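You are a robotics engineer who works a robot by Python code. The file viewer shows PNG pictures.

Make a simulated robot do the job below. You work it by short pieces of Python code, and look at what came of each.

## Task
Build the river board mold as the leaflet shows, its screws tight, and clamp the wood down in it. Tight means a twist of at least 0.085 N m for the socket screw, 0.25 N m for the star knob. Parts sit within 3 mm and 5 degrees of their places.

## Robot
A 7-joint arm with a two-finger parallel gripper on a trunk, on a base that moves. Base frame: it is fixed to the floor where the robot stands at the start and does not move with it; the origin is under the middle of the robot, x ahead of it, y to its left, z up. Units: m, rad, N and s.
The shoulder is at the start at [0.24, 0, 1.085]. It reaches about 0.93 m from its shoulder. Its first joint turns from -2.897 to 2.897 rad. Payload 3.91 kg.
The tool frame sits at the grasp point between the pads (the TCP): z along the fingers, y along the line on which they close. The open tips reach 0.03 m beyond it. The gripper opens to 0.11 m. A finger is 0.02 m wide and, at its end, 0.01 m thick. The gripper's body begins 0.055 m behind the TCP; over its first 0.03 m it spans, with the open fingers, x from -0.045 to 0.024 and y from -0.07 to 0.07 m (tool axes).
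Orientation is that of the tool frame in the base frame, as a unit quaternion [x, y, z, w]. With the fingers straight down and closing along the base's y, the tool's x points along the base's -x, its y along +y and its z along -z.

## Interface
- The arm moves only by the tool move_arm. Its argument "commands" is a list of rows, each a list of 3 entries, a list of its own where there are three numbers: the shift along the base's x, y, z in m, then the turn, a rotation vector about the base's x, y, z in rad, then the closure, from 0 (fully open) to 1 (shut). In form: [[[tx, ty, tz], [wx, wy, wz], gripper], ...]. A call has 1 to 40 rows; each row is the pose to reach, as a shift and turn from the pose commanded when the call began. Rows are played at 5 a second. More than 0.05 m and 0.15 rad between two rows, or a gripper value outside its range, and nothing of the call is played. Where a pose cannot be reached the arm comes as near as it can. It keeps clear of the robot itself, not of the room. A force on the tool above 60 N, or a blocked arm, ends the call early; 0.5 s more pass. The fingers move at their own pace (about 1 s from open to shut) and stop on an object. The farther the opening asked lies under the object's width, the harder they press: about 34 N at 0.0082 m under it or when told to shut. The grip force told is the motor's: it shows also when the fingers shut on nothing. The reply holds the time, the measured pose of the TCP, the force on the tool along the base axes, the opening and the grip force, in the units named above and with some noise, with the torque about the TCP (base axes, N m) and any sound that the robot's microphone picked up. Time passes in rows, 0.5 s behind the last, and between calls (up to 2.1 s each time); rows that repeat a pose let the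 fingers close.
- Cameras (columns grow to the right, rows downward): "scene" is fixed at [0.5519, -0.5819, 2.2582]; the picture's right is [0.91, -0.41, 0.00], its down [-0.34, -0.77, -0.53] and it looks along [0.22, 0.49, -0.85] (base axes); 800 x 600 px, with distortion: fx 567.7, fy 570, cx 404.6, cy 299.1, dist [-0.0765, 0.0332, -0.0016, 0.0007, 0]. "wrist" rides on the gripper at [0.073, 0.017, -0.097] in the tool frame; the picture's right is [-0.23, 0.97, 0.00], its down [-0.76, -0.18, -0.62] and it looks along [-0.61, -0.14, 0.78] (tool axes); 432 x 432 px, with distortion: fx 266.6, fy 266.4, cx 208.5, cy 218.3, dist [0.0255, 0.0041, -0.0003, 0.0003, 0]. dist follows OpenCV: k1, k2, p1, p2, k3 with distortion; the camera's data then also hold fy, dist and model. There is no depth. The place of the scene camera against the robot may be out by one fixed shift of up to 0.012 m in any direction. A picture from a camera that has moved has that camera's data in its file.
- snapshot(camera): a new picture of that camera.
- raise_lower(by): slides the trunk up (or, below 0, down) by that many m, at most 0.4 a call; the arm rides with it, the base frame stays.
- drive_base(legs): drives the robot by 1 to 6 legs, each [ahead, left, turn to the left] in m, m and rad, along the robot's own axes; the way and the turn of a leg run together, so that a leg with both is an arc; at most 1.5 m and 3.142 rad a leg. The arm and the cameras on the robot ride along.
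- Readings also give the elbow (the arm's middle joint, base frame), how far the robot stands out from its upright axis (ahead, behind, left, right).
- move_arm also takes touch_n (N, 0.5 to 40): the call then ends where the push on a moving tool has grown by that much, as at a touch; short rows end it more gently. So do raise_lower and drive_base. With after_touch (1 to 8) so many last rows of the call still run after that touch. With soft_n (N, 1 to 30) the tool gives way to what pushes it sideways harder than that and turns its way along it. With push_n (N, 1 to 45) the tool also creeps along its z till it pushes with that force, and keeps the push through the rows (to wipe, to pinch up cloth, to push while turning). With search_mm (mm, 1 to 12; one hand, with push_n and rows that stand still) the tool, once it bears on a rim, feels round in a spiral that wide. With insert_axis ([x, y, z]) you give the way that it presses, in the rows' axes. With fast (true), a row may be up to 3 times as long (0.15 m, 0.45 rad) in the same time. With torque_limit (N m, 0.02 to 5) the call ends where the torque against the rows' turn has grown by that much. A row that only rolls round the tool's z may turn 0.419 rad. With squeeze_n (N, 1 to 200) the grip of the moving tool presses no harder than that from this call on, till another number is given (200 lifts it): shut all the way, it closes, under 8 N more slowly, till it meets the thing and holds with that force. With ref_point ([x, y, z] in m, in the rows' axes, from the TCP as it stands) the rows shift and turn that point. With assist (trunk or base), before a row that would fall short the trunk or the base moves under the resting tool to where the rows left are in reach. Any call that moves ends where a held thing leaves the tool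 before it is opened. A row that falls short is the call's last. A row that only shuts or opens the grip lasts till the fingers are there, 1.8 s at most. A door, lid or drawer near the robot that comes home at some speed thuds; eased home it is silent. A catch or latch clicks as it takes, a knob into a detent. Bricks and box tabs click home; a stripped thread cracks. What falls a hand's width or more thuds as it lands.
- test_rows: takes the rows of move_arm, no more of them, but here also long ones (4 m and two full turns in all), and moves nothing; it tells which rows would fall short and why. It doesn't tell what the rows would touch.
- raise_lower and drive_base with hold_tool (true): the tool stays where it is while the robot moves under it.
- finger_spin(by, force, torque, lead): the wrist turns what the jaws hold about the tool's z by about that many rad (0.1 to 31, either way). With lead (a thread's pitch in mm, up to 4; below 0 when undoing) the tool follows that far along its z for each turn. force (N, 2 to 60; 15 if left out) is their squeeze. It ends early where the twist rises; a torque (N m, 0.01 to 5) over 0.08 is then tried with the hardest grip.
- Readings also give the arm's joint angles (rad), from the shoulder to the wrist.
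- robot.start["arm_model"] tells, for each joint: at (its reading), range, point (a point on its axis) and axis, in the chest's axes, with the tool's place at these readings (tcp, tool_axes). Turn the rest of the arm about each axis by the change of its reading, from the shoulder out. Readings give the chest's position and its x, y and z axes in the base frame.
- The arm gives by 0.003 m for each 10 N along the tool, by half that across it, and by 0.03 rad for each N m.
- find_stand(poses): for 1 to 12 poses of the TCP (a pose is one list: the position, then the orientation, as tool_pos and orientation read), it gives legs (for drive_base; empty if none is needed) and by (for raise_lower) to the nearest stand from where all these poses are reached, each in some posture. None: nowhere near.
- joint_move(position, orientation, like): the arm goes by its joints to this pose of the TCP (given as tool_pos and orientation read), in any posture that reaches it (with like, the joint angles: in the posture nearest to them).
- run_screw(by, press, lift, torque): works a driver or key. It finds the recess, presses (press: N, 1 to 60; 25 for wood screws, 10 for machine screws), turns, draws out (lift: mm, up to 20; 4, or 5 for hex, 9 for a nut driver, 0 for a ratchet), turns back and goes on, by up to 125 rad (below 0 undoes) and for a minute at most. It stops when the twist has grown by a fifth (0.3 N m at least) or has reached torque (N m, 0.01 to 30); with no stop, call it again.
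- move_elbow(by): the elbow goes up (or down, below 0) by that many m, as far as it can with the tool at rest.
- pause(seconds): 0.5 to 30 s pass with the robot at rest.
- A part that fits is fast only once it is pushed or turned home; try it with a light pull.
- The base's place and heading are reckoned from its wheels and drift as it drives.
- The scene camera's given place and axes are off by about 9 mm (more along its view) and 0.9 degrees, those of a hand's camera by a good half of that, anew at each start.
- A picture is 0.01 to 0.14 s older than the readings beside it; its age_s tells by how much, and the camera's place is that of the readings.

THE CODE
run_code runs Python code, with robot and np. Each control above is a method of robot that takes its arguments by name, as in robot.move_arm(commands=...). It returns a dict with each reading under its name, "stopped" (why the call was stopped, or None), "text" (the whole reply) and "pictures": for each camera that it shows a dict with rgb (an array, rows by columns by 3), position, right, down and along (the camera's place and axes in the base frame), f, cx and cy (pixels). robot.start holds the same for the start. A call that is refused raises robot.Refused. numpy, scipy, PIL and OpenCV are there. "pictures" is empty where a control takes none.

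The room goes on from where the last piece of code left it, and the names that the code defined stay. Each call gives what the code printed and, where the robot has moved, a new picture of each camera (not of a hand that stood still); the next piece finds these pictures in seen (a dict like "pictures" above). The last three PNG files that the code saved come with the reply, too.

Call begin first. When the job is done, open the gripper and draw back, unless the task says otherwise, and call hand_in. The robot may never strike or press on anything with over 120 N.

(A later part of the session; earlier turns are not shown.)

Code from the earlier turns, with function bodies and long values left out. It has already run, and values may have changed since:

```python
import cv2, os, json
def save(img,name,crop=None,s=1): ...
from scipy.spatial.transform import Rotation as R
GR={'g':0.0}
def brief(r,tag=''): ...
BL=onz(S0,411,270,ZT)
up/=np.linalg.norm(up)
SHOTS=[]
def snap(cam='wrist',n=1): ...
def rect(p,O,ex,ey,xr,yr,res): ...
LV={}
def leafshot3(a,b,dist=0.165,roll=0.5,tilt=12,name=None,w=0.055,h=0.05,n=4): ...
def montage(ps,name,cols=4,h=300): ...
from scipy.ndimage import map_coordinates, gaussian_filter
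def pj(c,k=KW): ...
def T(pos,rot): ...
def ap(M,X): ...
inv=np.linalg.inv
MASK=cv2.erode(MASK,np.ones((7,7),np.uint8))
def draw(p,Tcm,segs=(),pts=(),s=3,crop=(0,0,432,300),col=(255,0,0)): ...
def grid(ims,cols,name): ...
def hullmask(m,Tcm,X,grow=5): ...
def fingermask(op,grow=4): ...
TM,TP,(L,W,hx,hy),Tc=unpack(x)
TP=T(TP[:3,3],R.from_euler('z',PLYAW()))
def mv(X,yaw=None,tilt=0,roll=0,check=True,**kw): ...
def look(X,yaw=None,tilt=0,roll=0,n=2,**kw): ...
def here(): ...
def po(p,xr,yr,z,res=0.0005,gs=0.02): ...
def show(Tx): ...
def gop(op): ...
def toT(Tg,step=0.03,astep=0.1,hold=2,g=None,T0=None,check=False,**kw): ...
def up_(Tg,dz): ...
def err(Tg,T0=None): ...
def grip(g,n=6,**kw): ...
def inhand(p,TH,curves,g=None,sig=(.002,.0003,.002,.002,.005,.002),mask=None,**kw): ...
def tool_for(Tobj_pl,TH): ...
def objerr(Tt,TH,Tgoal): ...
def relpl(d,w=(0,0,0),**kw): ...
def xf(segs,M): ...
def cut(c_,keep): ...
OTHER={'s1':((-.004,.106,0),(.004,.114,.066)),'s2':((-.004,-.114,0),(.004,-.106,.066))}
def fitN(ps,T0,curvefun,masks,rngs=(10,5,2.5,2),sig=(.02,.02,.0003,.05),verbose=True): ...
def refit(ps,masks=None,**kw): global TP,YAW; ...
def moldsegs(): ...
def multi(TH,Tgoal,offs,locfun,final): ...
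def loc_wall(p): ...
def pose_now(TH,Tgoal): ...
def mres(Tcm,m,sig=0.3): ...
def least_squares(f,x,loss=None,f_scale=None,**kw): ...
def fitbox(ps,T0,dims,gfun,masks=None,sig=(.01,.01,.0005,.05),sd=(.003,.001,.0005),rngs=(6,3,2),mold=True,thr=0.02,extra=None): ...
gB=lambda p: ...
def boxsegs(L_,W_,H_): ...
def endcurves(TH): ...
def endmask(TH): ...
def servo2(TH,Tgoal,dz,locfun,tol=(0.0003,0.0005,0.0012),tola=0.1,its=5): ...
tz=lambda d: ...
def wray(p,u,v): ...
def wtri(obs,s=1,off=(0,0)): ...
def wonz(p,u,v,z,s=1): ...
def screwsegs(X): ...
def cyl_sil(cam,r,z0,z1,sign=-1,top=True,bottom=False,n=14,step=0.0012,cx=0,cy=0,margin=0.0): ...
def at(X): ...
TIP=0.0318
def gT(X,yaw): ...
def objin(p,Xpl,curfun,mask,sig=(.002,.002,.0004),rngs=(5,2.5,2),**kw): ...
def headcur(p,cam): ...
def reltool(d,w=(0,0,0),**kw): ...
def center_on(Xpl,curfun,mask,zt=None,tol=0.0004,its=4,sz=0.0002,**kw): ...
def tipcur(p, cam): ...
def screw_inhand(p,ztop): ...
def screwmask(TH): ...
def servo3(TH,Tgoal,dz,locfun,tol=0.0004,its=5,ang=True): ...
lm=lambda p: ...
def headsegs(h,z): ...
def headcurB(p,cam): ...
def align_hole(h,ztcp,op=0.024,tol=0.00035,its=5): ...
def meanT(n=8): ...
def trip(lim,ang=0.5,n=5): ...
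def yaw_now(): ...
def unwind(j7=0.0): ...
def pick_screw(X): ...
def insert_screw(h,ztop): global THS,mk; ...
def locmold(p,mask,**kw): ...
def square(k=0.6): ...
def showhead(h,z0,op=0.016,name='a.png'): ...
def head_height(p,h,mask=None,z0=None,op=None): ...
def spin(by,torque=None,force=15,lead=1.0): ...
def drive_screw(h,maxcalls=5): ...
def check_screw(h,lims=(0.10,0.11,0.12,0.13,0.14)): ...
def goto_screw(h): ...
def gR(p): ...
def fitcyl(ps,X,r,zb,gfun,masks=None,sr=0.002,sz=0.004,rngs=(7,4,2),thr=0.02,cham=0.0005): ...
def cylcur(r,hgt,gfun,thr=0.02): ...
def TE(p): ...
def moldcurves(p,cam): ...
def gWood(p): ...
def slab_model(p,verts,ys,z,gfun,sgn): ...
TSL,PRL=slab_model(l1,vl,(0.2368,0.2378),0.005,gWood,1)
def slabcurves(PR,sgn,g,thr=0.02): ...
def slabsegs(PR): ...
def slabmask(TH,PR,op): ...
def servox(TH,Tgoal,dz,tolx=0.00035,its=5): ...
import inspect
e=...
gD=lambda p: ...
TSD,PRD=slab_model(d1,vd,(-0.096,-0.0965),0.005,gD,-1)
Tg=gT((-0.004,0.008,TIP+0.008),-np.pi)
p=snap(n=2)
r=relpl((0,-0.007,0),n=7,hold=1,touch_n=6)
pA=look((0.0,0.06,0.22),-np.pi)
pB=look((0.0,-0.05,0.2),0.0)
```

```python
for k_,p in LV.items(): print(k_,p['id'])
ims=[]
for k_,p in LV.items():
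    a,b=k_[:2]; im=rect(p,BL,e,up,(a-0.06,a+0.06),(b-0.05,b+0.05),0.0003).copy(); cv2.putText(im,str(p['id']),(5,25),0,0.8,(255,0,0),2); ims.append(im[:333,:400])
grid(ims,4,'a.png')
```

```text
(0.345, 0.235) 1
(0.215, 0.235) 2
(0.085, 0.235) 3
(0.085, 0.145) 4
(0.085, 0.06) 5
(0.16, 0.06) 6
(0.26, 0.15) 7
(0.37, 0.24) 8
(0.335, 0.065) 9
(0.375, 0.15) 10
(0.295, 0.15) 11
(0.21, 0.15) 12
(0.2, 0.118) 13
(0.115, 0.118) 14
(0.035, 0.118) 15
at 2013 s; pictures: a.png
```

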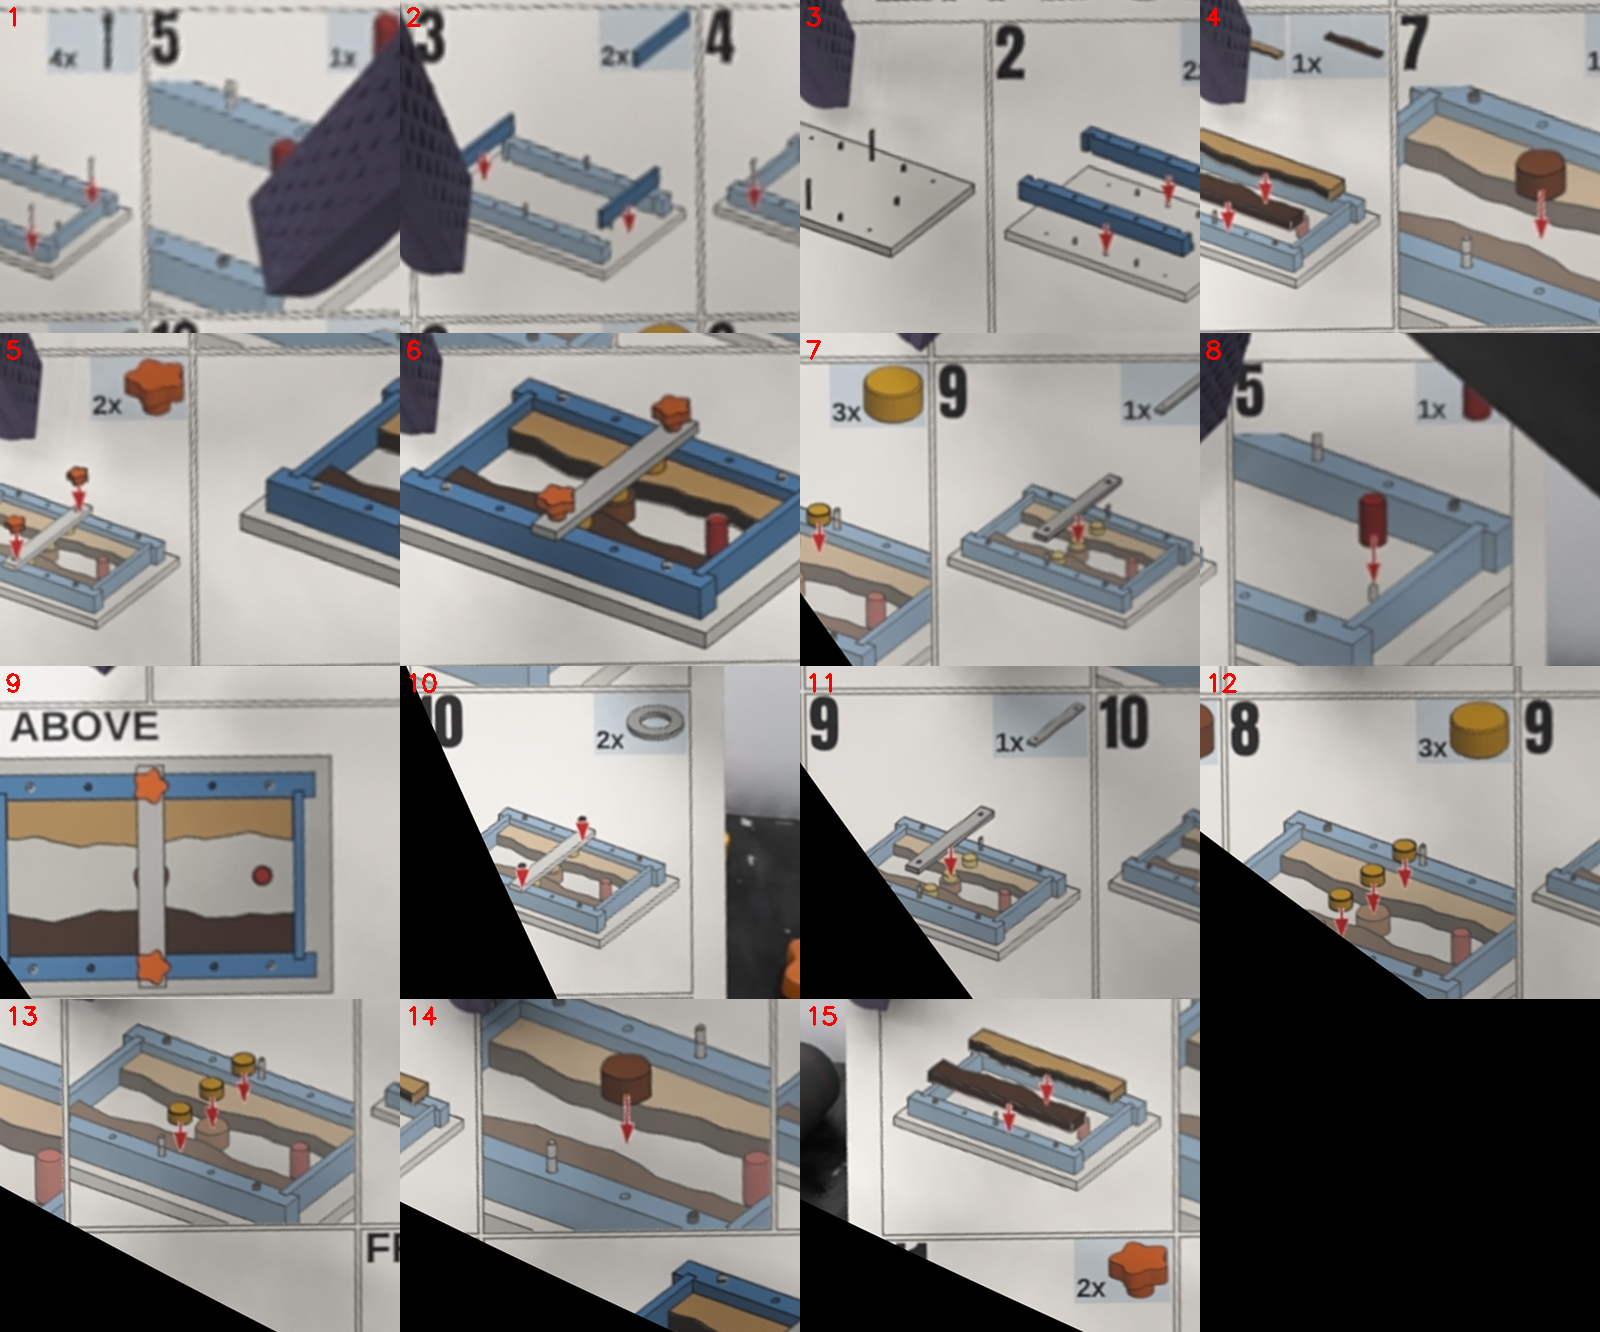

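```python
mv((-0.25,-0.03,0.18),-np.pi/2)
i1=look((-0.385,-0.04,0.06),-np.pi/2)
i2=look((-0.43,-0.065,0.06),-np.pi)
i3=look((-0.425,-0.022,0.06),-np.pi)
i4=look((-0.435,-0.022,0.06),-np.pi/2)
montage([i1,i2,i3,i4],'a.png',cols=4)
grid([po(p,(-0.465,-0.395),(-0.06,0.01),0.005,0.00015,0.01)[:460,:460] for p in (i1,i2,i3,i4)],2,'b.png')
p=LV[(0.115,0.118)]
save(rect(p,BL,e,up,(0.115-0.01,0.115+0.025),(0.118+0.005,0.118+0.04),0.00005),'c.png')
```

```text
at 2028 s; pictures: scene, wrist, a.png, b.png, c.png
```

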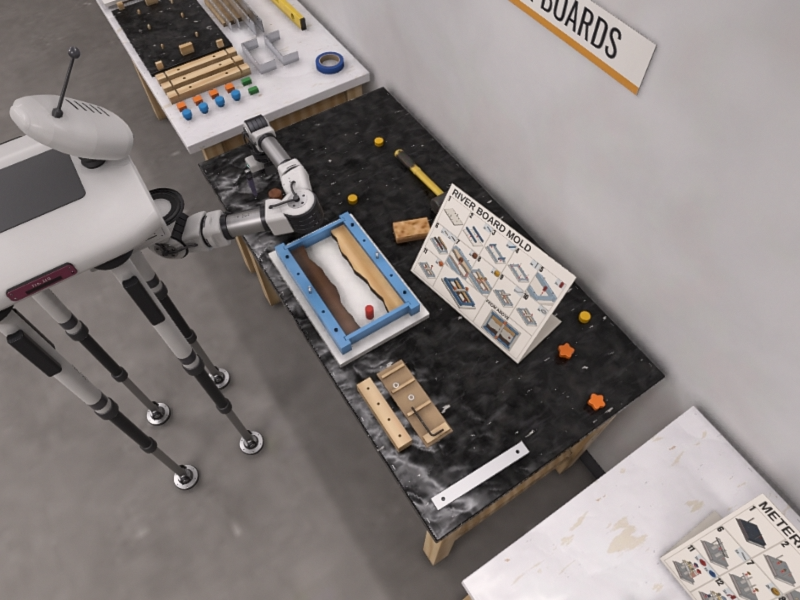

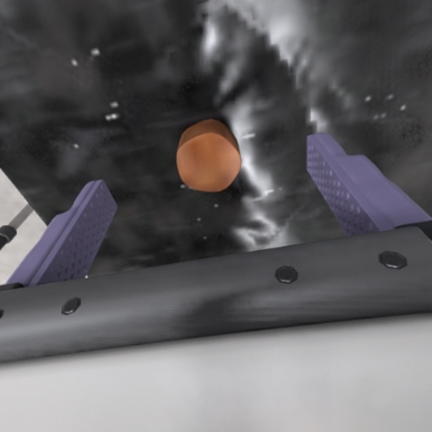

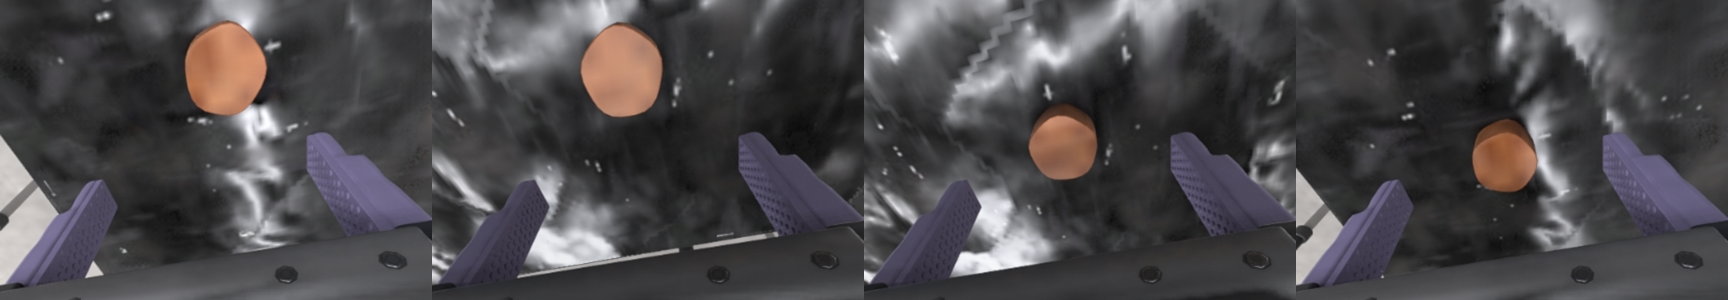

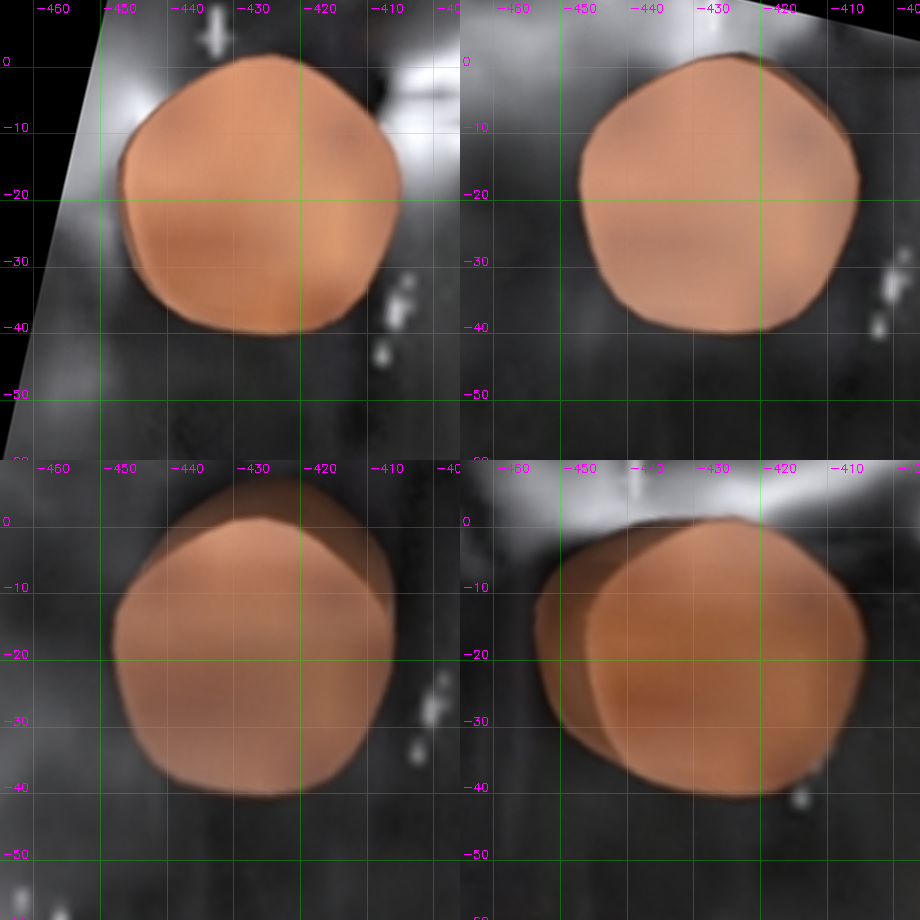

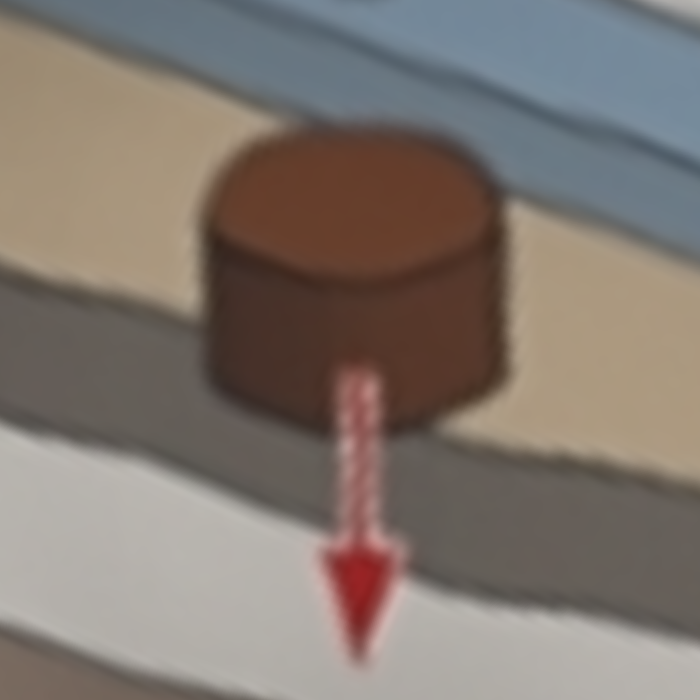

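```python
def outline(p,c,z,gfun,r0=0.015,r1=0.026,n=120):
    Tc=inv(TE(p)@TM)@TP; g=gfun(p); th=np.arange(n)/n*2*np.pi; rs=np.arange(r0,r1,0.00005); out=[]
    for t in th:
        X=np.c_[c[0]+rs*np.cos(t),c[1]+rs*np.sin(t),0*rs+z]; uv=pj(ap(Tc,X))
        pr=map_coordinates(g,[uv[:,1],uv[:,0]],order=3); gr=-np.gradient(gaussian_filter(pr,4)); j=np.argmax(gr[10:-10])+10
        w=np.clip(gr[j-10:j+11]-0.4*gr[j],0,None); out.append((w*rs[j-10:j+11]).sum()/w.sum())
    return th,np.array(out)
gI=lambda p:p['rgb'][...,0]/255.*0.5+gR(p)
OL=[]
for p in (i1,i2,i3,i4):
    c=np.array([-0.4262,-0.020])
    for it in range(3):
        th,rr=outline(p,c,0.005,gI); c=c+2*np.array([np.mean(rr*np.cos(th)),np.mean(rr*np.sin(th))])
    F=np.fft.rfft(rr)/len(rr); OL.append(rr)
    print((c*1000).round(2),'R',round(F[0].real*1000,2),[(k,round(2000*abs(F[k]),2),round(-np.degrees(np.angle(F[k]))/k,1)) for k in range(2,9)])
p=LV[(0.115,0.118)]
save(rect(p,BL,e,up,(0.075,0.17),(0.095,0.175),0.00008),'a.png')
save(p['rgb'],'b.png',s=2)
p=LV[(0.21,0.15)]
save(p['rgb'],'c.png',s=2)
```

```text
[-426.06  -19.79] R 20.79 [(2, np.float64(0.14), np.float64(58.3)), (3, np.float64(0.28), np.float64(-37.6)), (4, np.float64(0.07), np.float64(34.4)), (5, np.float64(0.45), np.float64(11.0)), (6, np.float64(0.06), np.float64(-24.0)), (7, np.float64(0.12), np.float64(1.1)), (8, np.float64(0.09), np.float64(-14.8))]
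[-426.35  -19.65] R 20.72 [(2, np.float64(0.14), np.float64(13.7)), (3, np.float64(0.09), np.float64(26.4)), (4, np.float64(0.06), np.float64(29.9)), (5, np.float64(0.56), np.float64(13.6)), (6, np.float64(0.05), np.float64(21.4)), (7, np.float64(0.08), np.float64(-23.7)), (8, np.float64(0.08), np.float64(-13.1))]
[-427.03  -19.66] R 20.95 [(2, np.float64(0.35), np.float64(19.6)), (3, np.float64(0.39), np.float64(26.8)), (4, np.float64(0.31), np.float64(28.5)), (5, np.float64(0.67), np.float64(17.3)), (6, np.float64(0.29), np.float64(28.4)), (7, np.float64(0.29), np.float64(-21.8)), (8, np.float64(0.19), np.float64(-14.3))]
[-426.05  -20.27] R 21.03 [(2, np.float64(0.63), np.float64(24.0)), (3, np.float64(0.46), np.float64(-31.1)), (4, np.float64(0.58), np.float64(30.3)), (5, np.float64(0.55), np.float64(3.3)), (6, np.float64(0.41), np.float64(26.7)), (7, np.float64(0.42), np.float64(2.1)), (8, np.float64(0.31), np.float64(-19.6))]
at 2028 s; pictures: a.png, b.png, c.png
```

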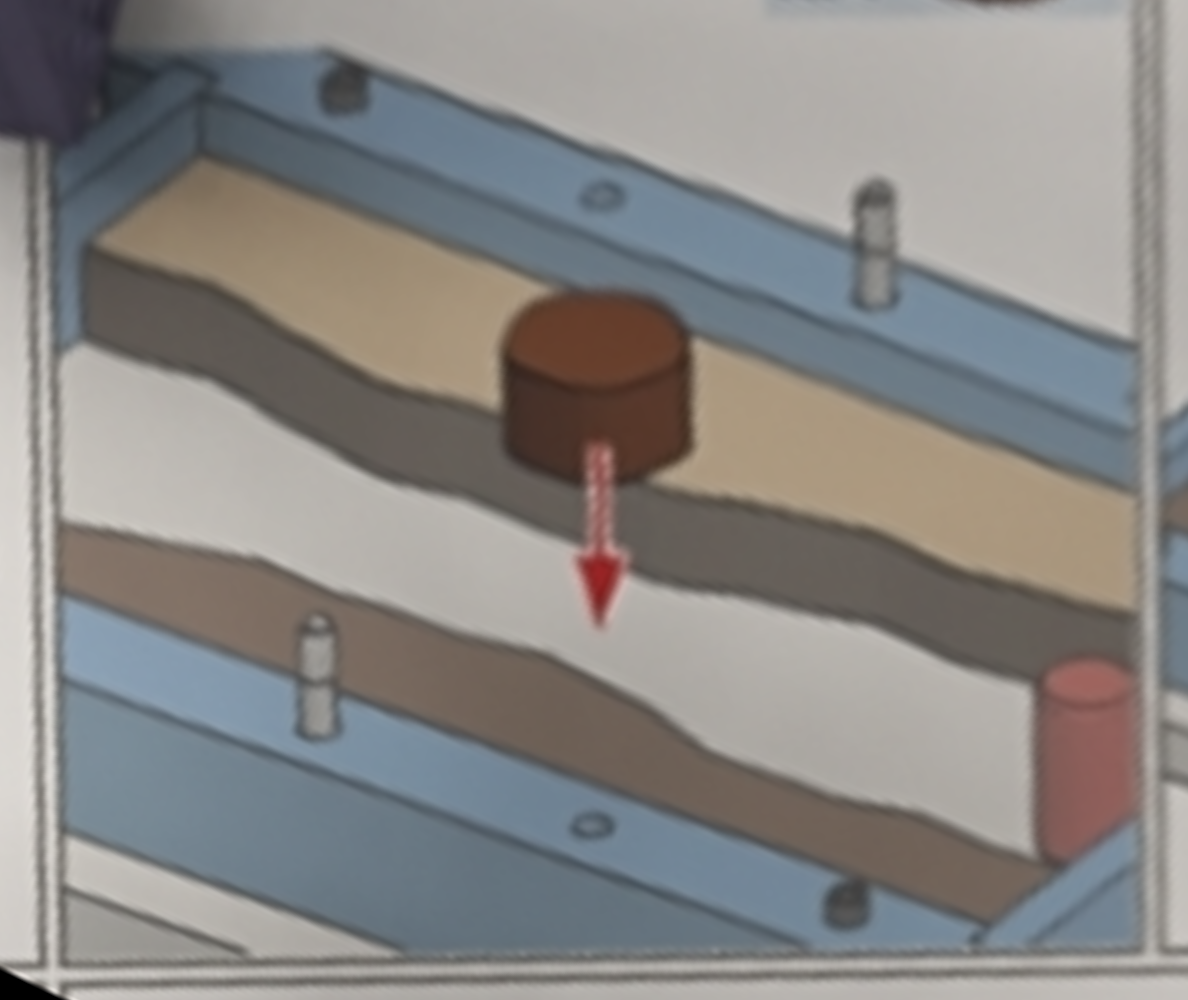

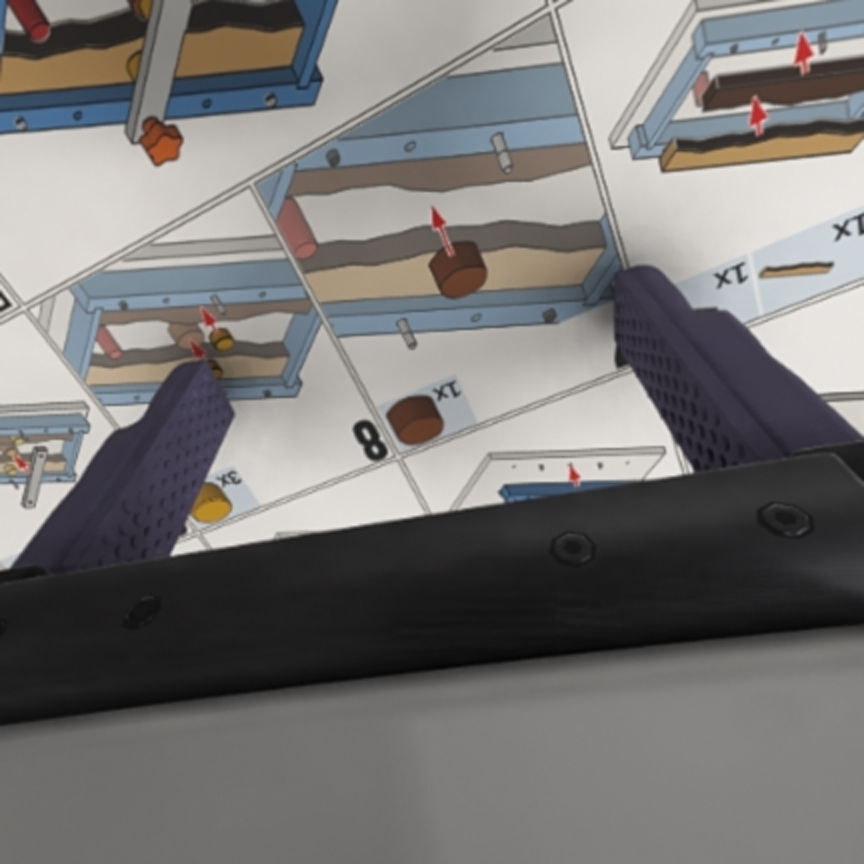

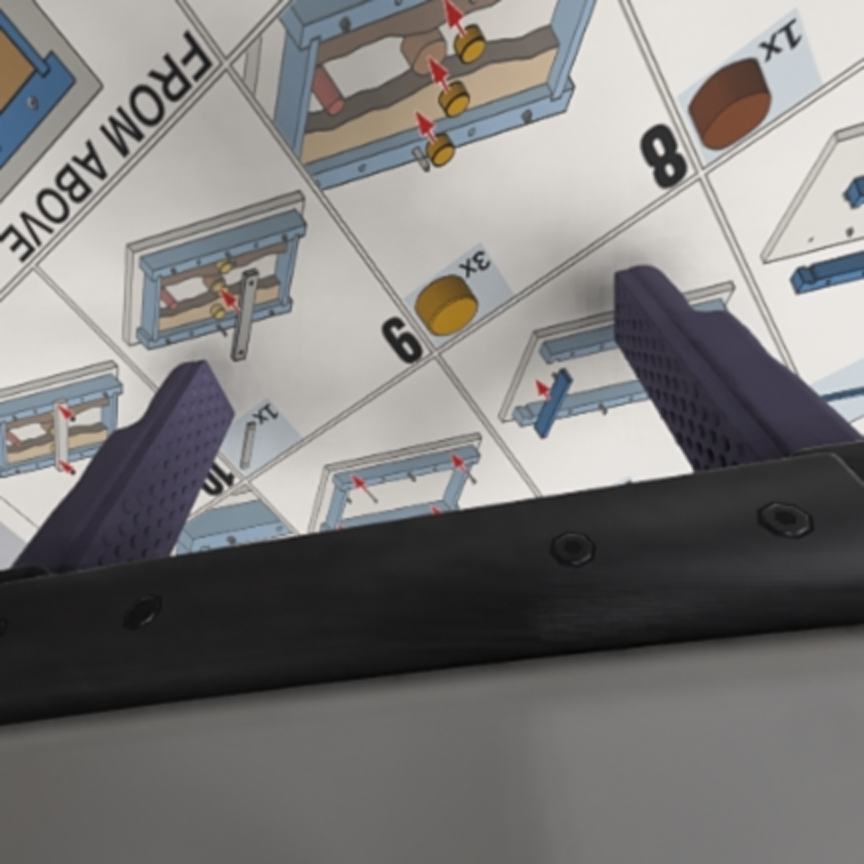

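```python
p=LV[(0.115,0.118)]
im=rect(p,BL,e,up,(0.075,0.17),(0.095,0.175),0.00008).astype(float)
# affine from plate xy (mm) at z=40 to picture
src=np.array([(-145,110),(-75,110),(0,110),(0,-110),(75,-110),(145,-110)],float); dst=np.array([(343,103),(602,197),(875,300),(318,731),(592,826),(846,916)],float)
A=np.linalg.lstsq(np.c_[src,np.ones(6)],dst,rcond=None)[0]; print(A,(np.c_[src,np.ones(6)]@A-dst).round(1))
g=im[...,0]; c=np.array([597.,340.]); th=np.arange(120)/120*2*np.pi; rs=np.arange(15,25,0.05)
for it in range(3):
    out=[]
    for t in th:
        uv=c+np.c_[rs*np.cos(t),rs*np.sin(t)]@A[:2]; pr=gaussian_filter(map_coordinates(g,[uv[:,1],uv[:,0]],order=1),6); out.append(rs[np.argmin(pr)])
    rr=np.array(out); c=c+2*np.array([np.mean(rr*np.cos(th)),np.mean(rr*np.sin(th))])@A[:2]
F=np.fft.rfft(rr)/len(rr); print(c,'R',F[0].real,[(k,round(float(2*abs(F[k])),2),round(float(-np.degrees(np.angle(F[k]))/k),1)) for k in range(2,9)])
xs=np.arange(-35,35,0.12);Xg_,Yg_=np.meshgrid(xs,-xs);uv=(c+np.stack([Xg_,Yg_],-1)@A[:2]).astype(np.float32)
top=cv2.remap(im.astype(np.uint8),uv[...,0],uv[...,1],cv2.INTER_CUBIC)
real=po(i2,(-0.4263-0.035,-0.4263+0.035),(-0.0197-0.035,-0.0197+0.035),0.005,0.00012,None)
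save(np.hstack([top[:580,:580],real[:580,:580]]),'a.png')
```

```text
[[  3.6551   1.3173]
 [  2.5337  -1.9597]
 [596.     512.1667]] [[ 1.7  2.6]
 [-1.4  0.8]
 [-0.3 -3.4]
 [-0.7 -3.3]
 [-0.6  0.5]
 [ 1.3  2.7]]
[597.9963 344.2539] R 20.312500000000075 [(2, 0.36, -70.0), (3, 0.67, 2.0), (4, 0.2, -18.7), (5, 0.45, 10.2), (6, 0.52, 3.6), (7, 0.31, -6.9), (8, 0.25, 0.8)]
at 2028 s; pictures: a.png
```

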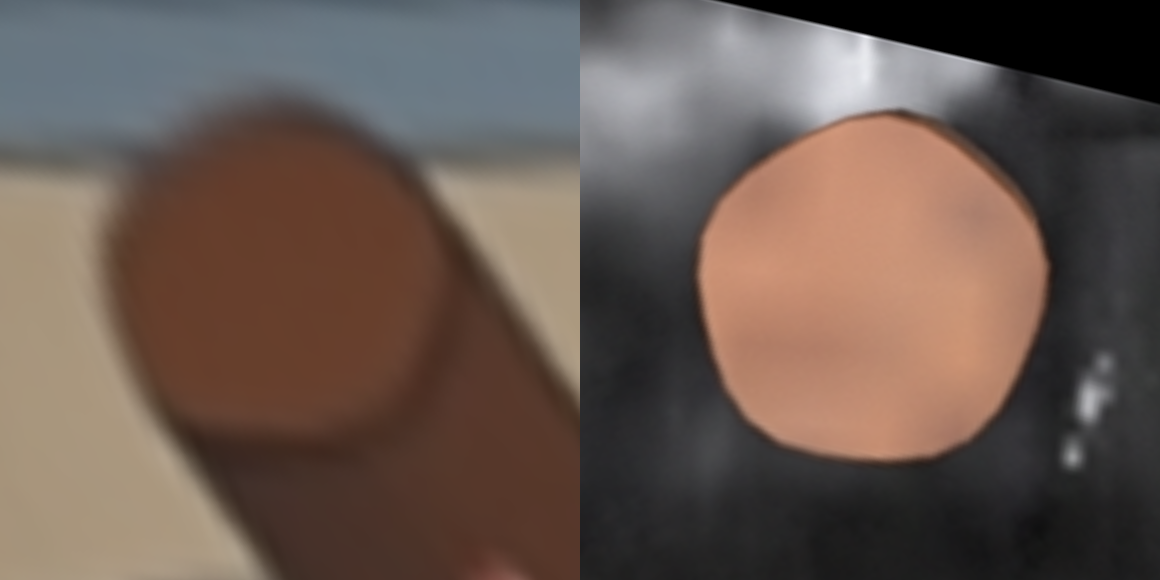

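```python
def islcur(ph,Rr=0.02072,a5=0.00056,hgt=0.025,gfun=gI):
    def f(p,cam):
        t=np.arange(60)/60*2*np.pi; r_=Rr+a5*np.cos(5*(t-ph)); X=np.c_[r_*np.cos(t),r_*np.sin(t),0*t]
        D=np.roll(X,-1,0)-np.roll(X,1,0); D/=np.linalg.norm(D,axis=1)[:,None]; N=np.c_[D[:,1],-D[:,0],0*t]
        face=((cam-X)[:,:2]*N[:,:2]).sum(1)/np.linalg.norm((cam-X)[:,:2],axis=1)
        a=face<-0.05; b=face>0.15
        out=[dict(X=X[a],D=D[a],I=-N[a],sign=1),dict(X=X[b]-[0,0,hgt],D=D[b],I=-N[b],sign=1)]
        for c_ in out: c_['g']=gfun(p);c_['thr']=0.02
        return [c_ for c_ in out if len(c_['X'])]
    return f
gI2=lambda p:2*gR(p)
icur=islcur(np.radians(13.6),gfun=gI2)
TI=fitN([i1,i2,i3,i4],at((-0.4263,-0.0197,0.005)),icur,[MASK]*4,rngs=(4,2.5,2),sig=(.003,.003,.002,.1)); show(TI)
XI=ap(inv(TP),TI[:3,3]); yI=-np.pi+np.radians(13.6)
Tg=gT((XI[0],XI[1],XI[2]+TIP-0.016),yI)
toT(up_(Tg,0.025),g=gop(0.062),hold=4)
p,To=center_on(XI,icur,fingermask(0.062,3),tol=0.0005)
save(p['rgb'],'a.png',s=2)
```

```text
fitN n [58, 58, 58, 58] cost 63.6 shift mm [-0.06 -0.24 -0.08] yaw -0.78 sd [0.23 0.23 0.29] 0.72
[-426.36  -19.94    4.92] [ 0.    0.   -0.78]
  in tool mm [ 0.19  0.9  40.43] plate [-426.7  -19.5    5.1] tilt [ 0.18 -0.03]
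  in tool mm [-0.51  0.15 40.42] plate [-427.   -20.3    5.1] tilt [ 0.23 -0.09]
  in tool mm [ 0.3  -0.61 40.31] plate [-427.1  -20.8    5. ] tilt [ 0.21 -0.07]
  in tool mm [ 0.26 -0.53 40.35] plate [-427.1  -20.8    5. ] tilt [ 0.21 -0.07]
at 2034 s; pictures: scene, wrist, a.png
```

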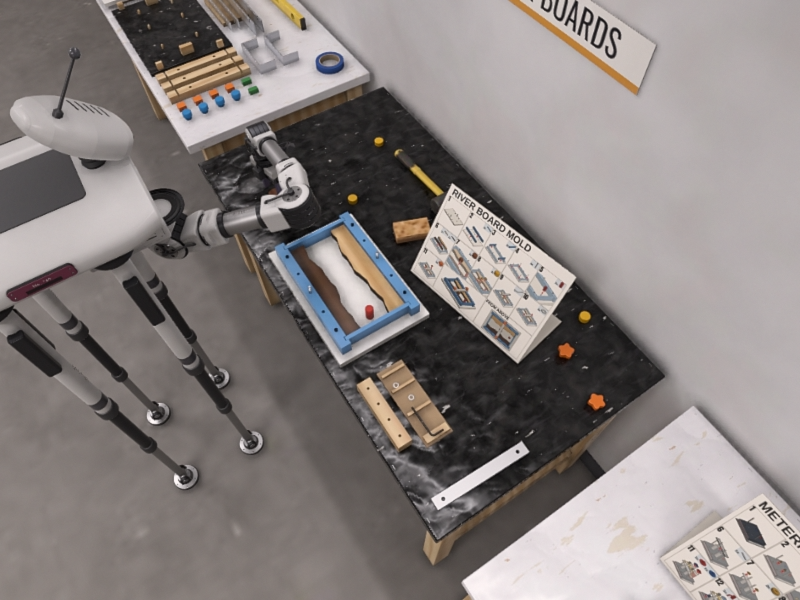

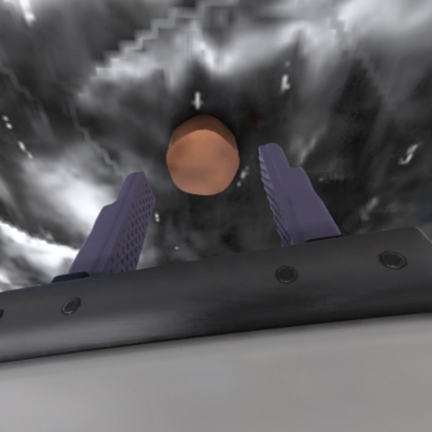

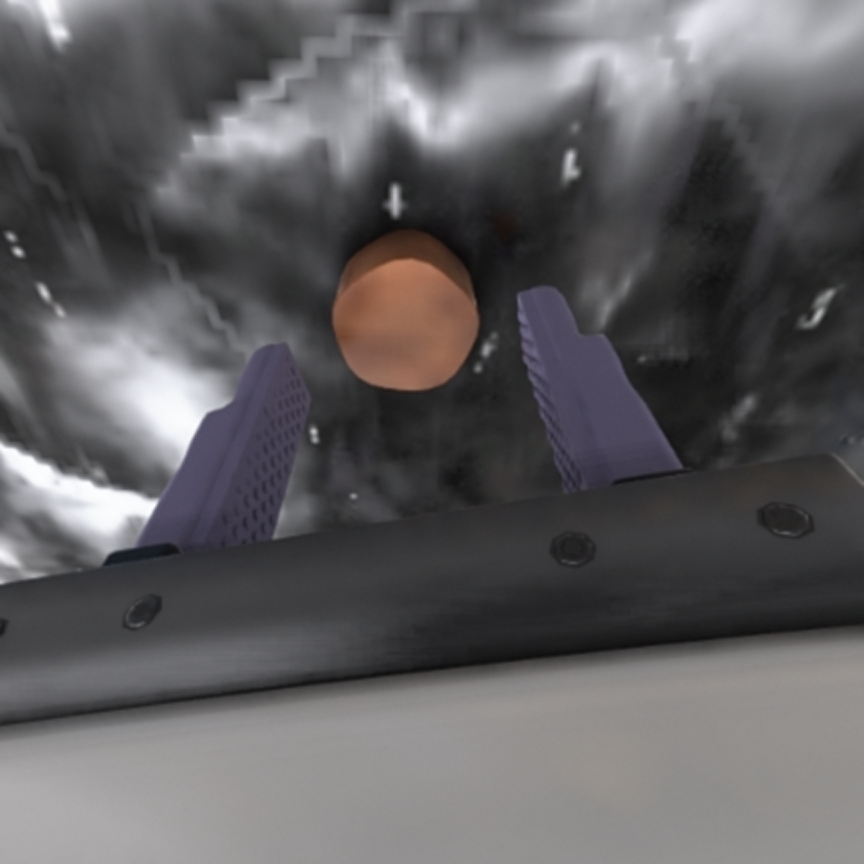

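```python
r=reltool((0,0,0.0245),n=6,hold=2,touch_n=4); brief(r)
r=grip(1.0,n=6,squeeze_n=20); op=r['opening']
r=relpl((0,0,0.03),n=4,hold=2); brief(r)
p=snap(n=3)
TH0=To.copy(); TH0[:3,3]=(0,0,0.016)
cam=ap(inv(TH0),TM[:3,3])
THI=inhand(p,TH0,icur(p,cam),sig=(.001,.001,.001,.01,.01,.1),mask=fingermask(op+0.001,2),rngs=(5,2.5,2)); print(THI.round(4))
t=np.arange(61)/60*2*np.pi; r_=0.02072+0.00056*np.cos(5*(t-np.radians(13.6))); ISEG=[np.c_[r_*np.cos(t),r_*np.sin(t),0*t],np.c_[r_*np.cos(t),r_*np.sin(t),0*t-0.025]]
save(draw(p,inv(TM)@THI,ISEG,s=3),'a.png')
```

```text
t 2035.8 pos [0.6936, 0.7342, 0.9009] q [0.983, 0.186, -0.001, 0.002] F [-0.8, -0.2, 0.7] T [0.01, -0.01, -0.02] open 0.0617 gf 0.0 stopped None
    ['mean force: [0.03, -0.06, -0.15]', "joints allow a turn about the tool's z of: [1.745, -4.189]"]
 t 2038.2 pos [0.6936, 0.7342, 0.9009] q [0.983, 0.186, -0.001, 0.002] F [0.3, 0.3, 0.7] T [0.02, -0.01, -0.01] open 0.041 gf 18.9 stopped None
    ['mean force: [0.01, 0.04, -0.07]', "joints allow a turn about the tool's z of: [1.745, -4.189]"]
 t 2039.5 pos [0.6925, 0.7347, 0.9302] q [0.983, 0.186, -0.001, 0.002] F [-0.1, 0.7, -0.9] T [-0.01, 0.01, 0.0] open 0.041 gf 19.0 stopped None
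    ['mean force: [-0.42, -0.11, -0.05]', "joints allow a turn about the tool's z of: [1.745, -4.189]"]
inhand n [21, 20] cost 0.8 x(1e-3) [-0.43 -0.13 -0.1   0.78  2.84 -9.56] sd [ 0.15  0.24  0.24  9.55  8.25 23.6 ]
[[-0.244   0.9698 -0.0035 -0.    ]
 [ 0.9697  0.2441  0.0059 -0.0004]
 [ 0.0066 -0.002  -1.      0.0161]
 [ 0.      0.      0.      1.    ]]
at 2040 s; pictures: scene, wrist, a.png
```

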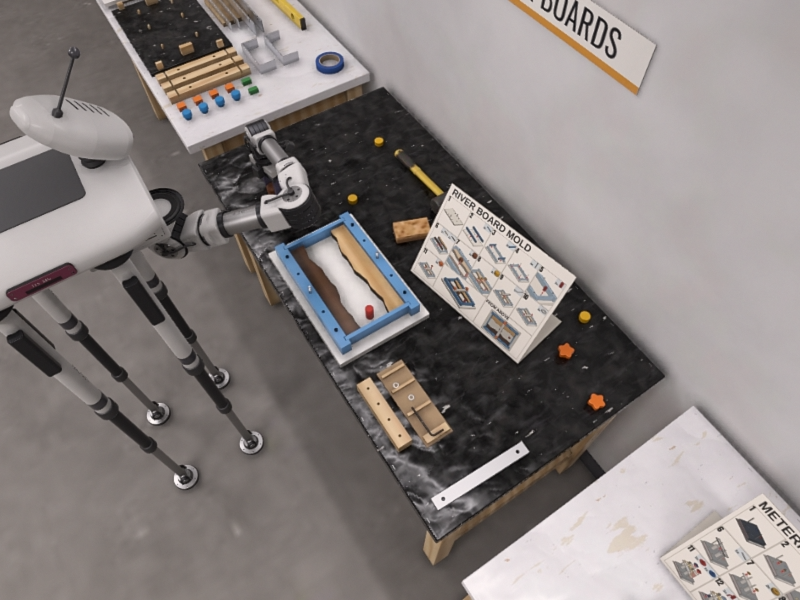

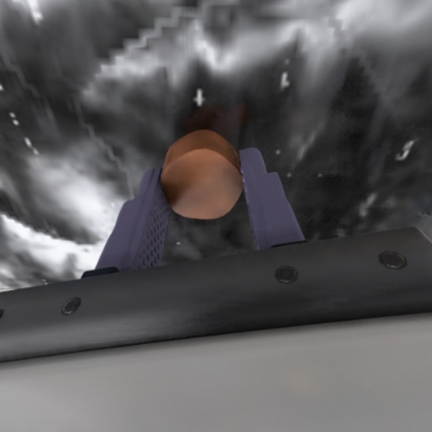

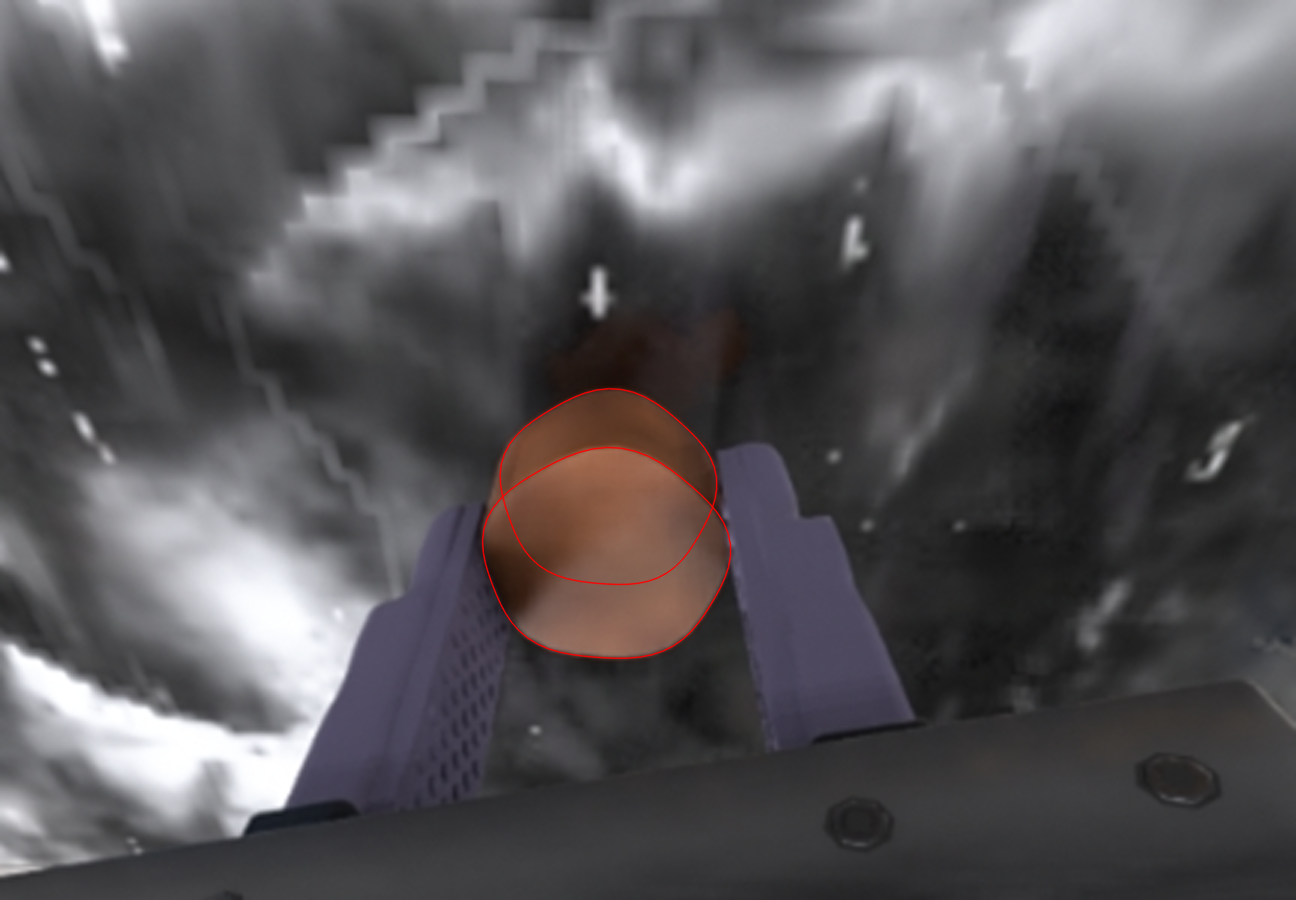

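```python
TGI=T((0,0,0.025),R.identity())
THI0=THI.copy(); THI0[:3,:3]=(inv(gT((0,0,0),yI))@TP)[:3,:3]
Tt=tool_for(TGI,THI0)
mv((-0.42,-0.02,0.13),yI); toT(up_(Tt,0.09),check=True,hold=1)
# slab poses in the plate frame, for close views
gL=lambda p:gR(p)
TSL2=fitN([pA,pB],TP@T((-0.0015,0.095,0.025),R.from_euler('z',np.pi)),lambda p,cam:(slabcurves(PRL,1,gWood(p))[:1] if False else [dict(slabcurves(PRL,1,gR(p))[0])]),[MASK]*2,rngs=(4,2.5,2),sig=(.002,.002,.001,.005)); show(TSL2)
TSD2=fitN([pB],TP@T((0.0015,-0.095,0.025),R.from_euler('z',np.pi)),lambda p,cam:[dict(slabcurves(PRD,-1,gD(p))[0])],[MASK],rngs=(4,2.5,2),sig=(.002,.002,.0005,.005)); show(TSD2)
mk=hullmask(fingermask(op,3),inv(TM)@THI,np.vstack(ISEG),4)
p=snap(n=2); Tn=locmold(p,mk); objerr(Tn,THI0,up_(TGI,0.09)); objerr(inv(TP)@TE(p),THI0,up_(TGI,0.09))
toT(up_(Tt,0.02),hold=3)
p=snap(n=2); Tn=locmold(p,mk); objerr(Tn,THI0,up_(TGI,0.02))
save(draw(p,inv(TP@Tn@TM)@TP,moldsegs()+xf(slabsegs(PRL),inv(TP)@TSL2)+xf(slabsegs(PRD),inv(TP)@TSD2),s=3),'a.png')
```

```text
fitN n [172, 110] cost 2.3 shift mm [ 0.01 -0.46 -0.98] yaw 0.14 sd [0.6  0.39 0.64] 0.07
[-1.51 95.46 24.02] [   0.      0.   -179.86]
fitN n [172] cost 2.7 shift mm [-0.47  0.98 -0.12] yaw -0.05 sd [0.71 0.5  0.48] 0.08
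[  1.97 -95.98  24.88] [  0.     0.   179.95]
locate n [0, 0, 0, 0, 0, 0, 0, 0, 0, 0, 14, 0, 0, 0, 0, 0, 0, 0, 6] cost 1.2 x(1e-3) [-0.52 -0.67 -0.17  0.7  -0.09 -0.24] sd [0.61 0.45 0.49 1.07 1.18 1.16]
  obj-goal mm [-1.27 -1.59 -0.5 ] deg [0.22 0.08 0.08]
  obj-goal mm [-0.73 -0.92 -0.67] deg [0.24 0.05 0.06]
locate n [0, 0, 0, 0, 0, 0, 0, 0, 0, 0, 0, 0] cost 0.0 x(1e-3) [0. 0. 0. 0. 0. 0.] sd [0.8 0.8 0.8 1.2 1.2 1.2]
  obj-goal mm [ 0.27  0.68 -0.18] deg [0.24 0.01 0.05]
at 2045 s; pictures: scene, wrist, a.png
```

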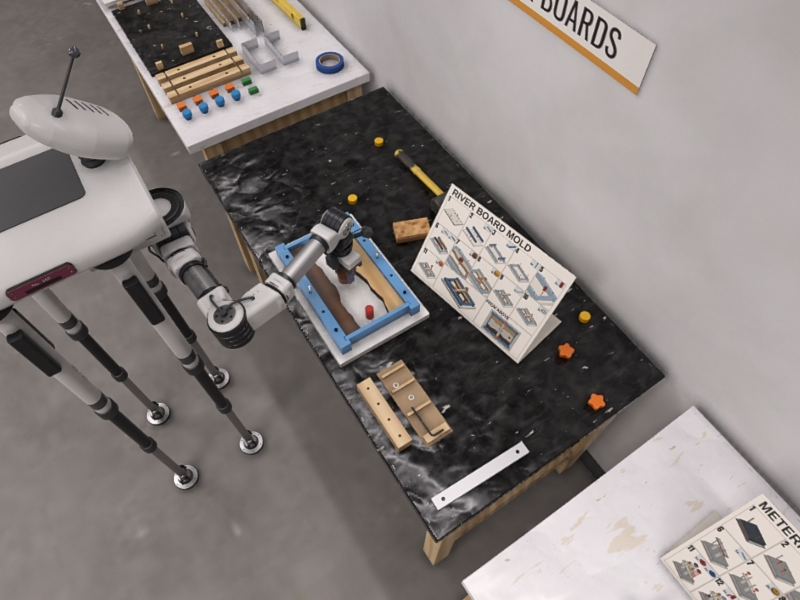

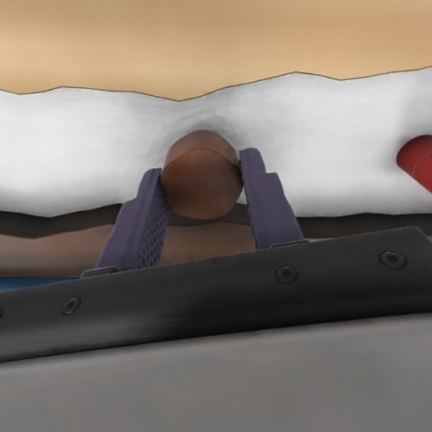

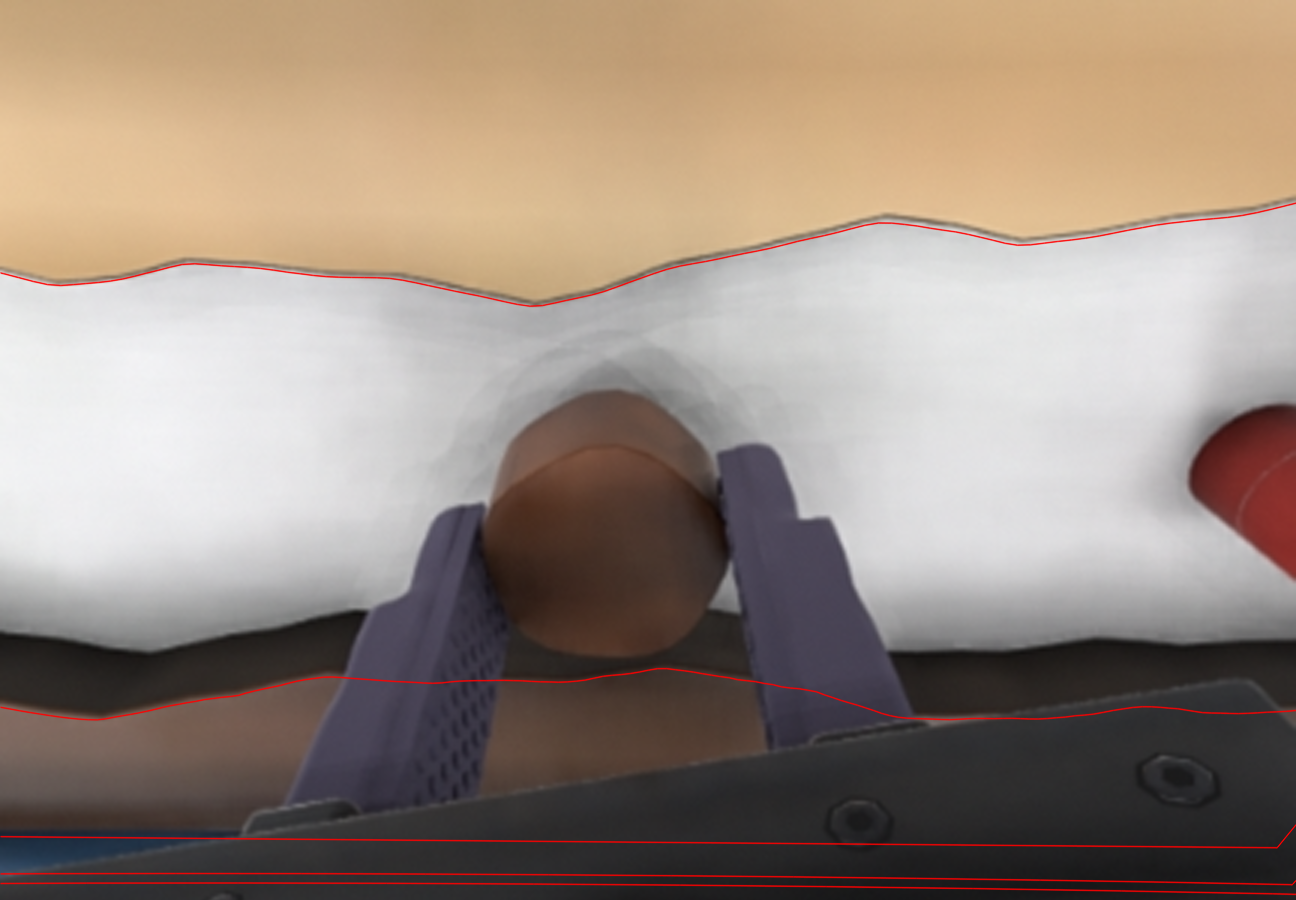

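```python
r=relpl((0,0,-0.016),n=4,hold=1,touch_n=3)
r=relpl((0,0,-0.008),n=8,hold=1,touch_n=3); brief(r); print(here())
r=grip(gop(0.056),n=6)
relpl((0,0,0.04),n=4,hold=0)
GR['g']=0.0
pA=look((0.0,0.02,0.14),-np.pi)
pB=look((0.01,0.0,0.14),-np.pi/2)
OTHER['isl']=((-.022,-.022,0),(.022,.022,.026))
refit([pA,pB],rngs=(4,2.5,2),sig=(.0005,.0005,.0003,.001))
for p in (pA,pB): p['useTt']=True
TI=fitN([pA,pB],at((0,0,0.025)),icur,[MASK]*2,rngs=(5,2.5,2),sig=(.003,.003,.002,.1)); show(TI)
grid([po(p,(-0.08,0.08),(-0.08,0.08),0.025,0.00025)[:640,:640] for p in (pA,pB)],2,'a.png')
```

```text
t 2048.5 pos [0.7726, 0.315, 0.9197] q [0.983, 0.186, 0.002, 0.0] F [0.7, -0.8, 0.9] T [-0.03, -0.01, 0.02] open 0.041 gf 18.2 stopped stopped in row 6: the force on the tool changed by as much as was asked; the commanded pose now lies on the row's line, as far along as the tool got
    ["joints allow a turn about the tool's z of: [2.793, -3.142]", "stopped in row 6: the force on the tool changed by as much as was asked; the commanded pose now lies on the row's line, as far along as the tool got"]
[-0.0001  0.0007  0.0406]
 t 2050.1 pos [0.7726, 0.315, 0.9197] q [0.983, 0.186, 0.002, 0.0] F [-0.4, -0.4, 0.3] T [-0.01, 0.01, 0.0] open 0.0557 gf 0.1 stopped None
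    ['mean force: [0.14, 0.14, -0.08]', "joints allow a turn about the tool's z of: [2.793, -3.142]"]
fitN n [16, 35] cost 5.9 shift mm [-0.11  0.71  0.19] yaw -0.0 sd [0.37 0.28 0.24] 0.05
fitN n [57, 48] cost 11.5 shift mm [ 0.49 -0.39 -2.62] yaw -1.01 sd [0.34 0.35 0.56] 1.33
[ 0.49 -0.39 22.38] [ 0.    0.   -1.01]
at 2056 s; pictures: scene, wrist, a.png
```

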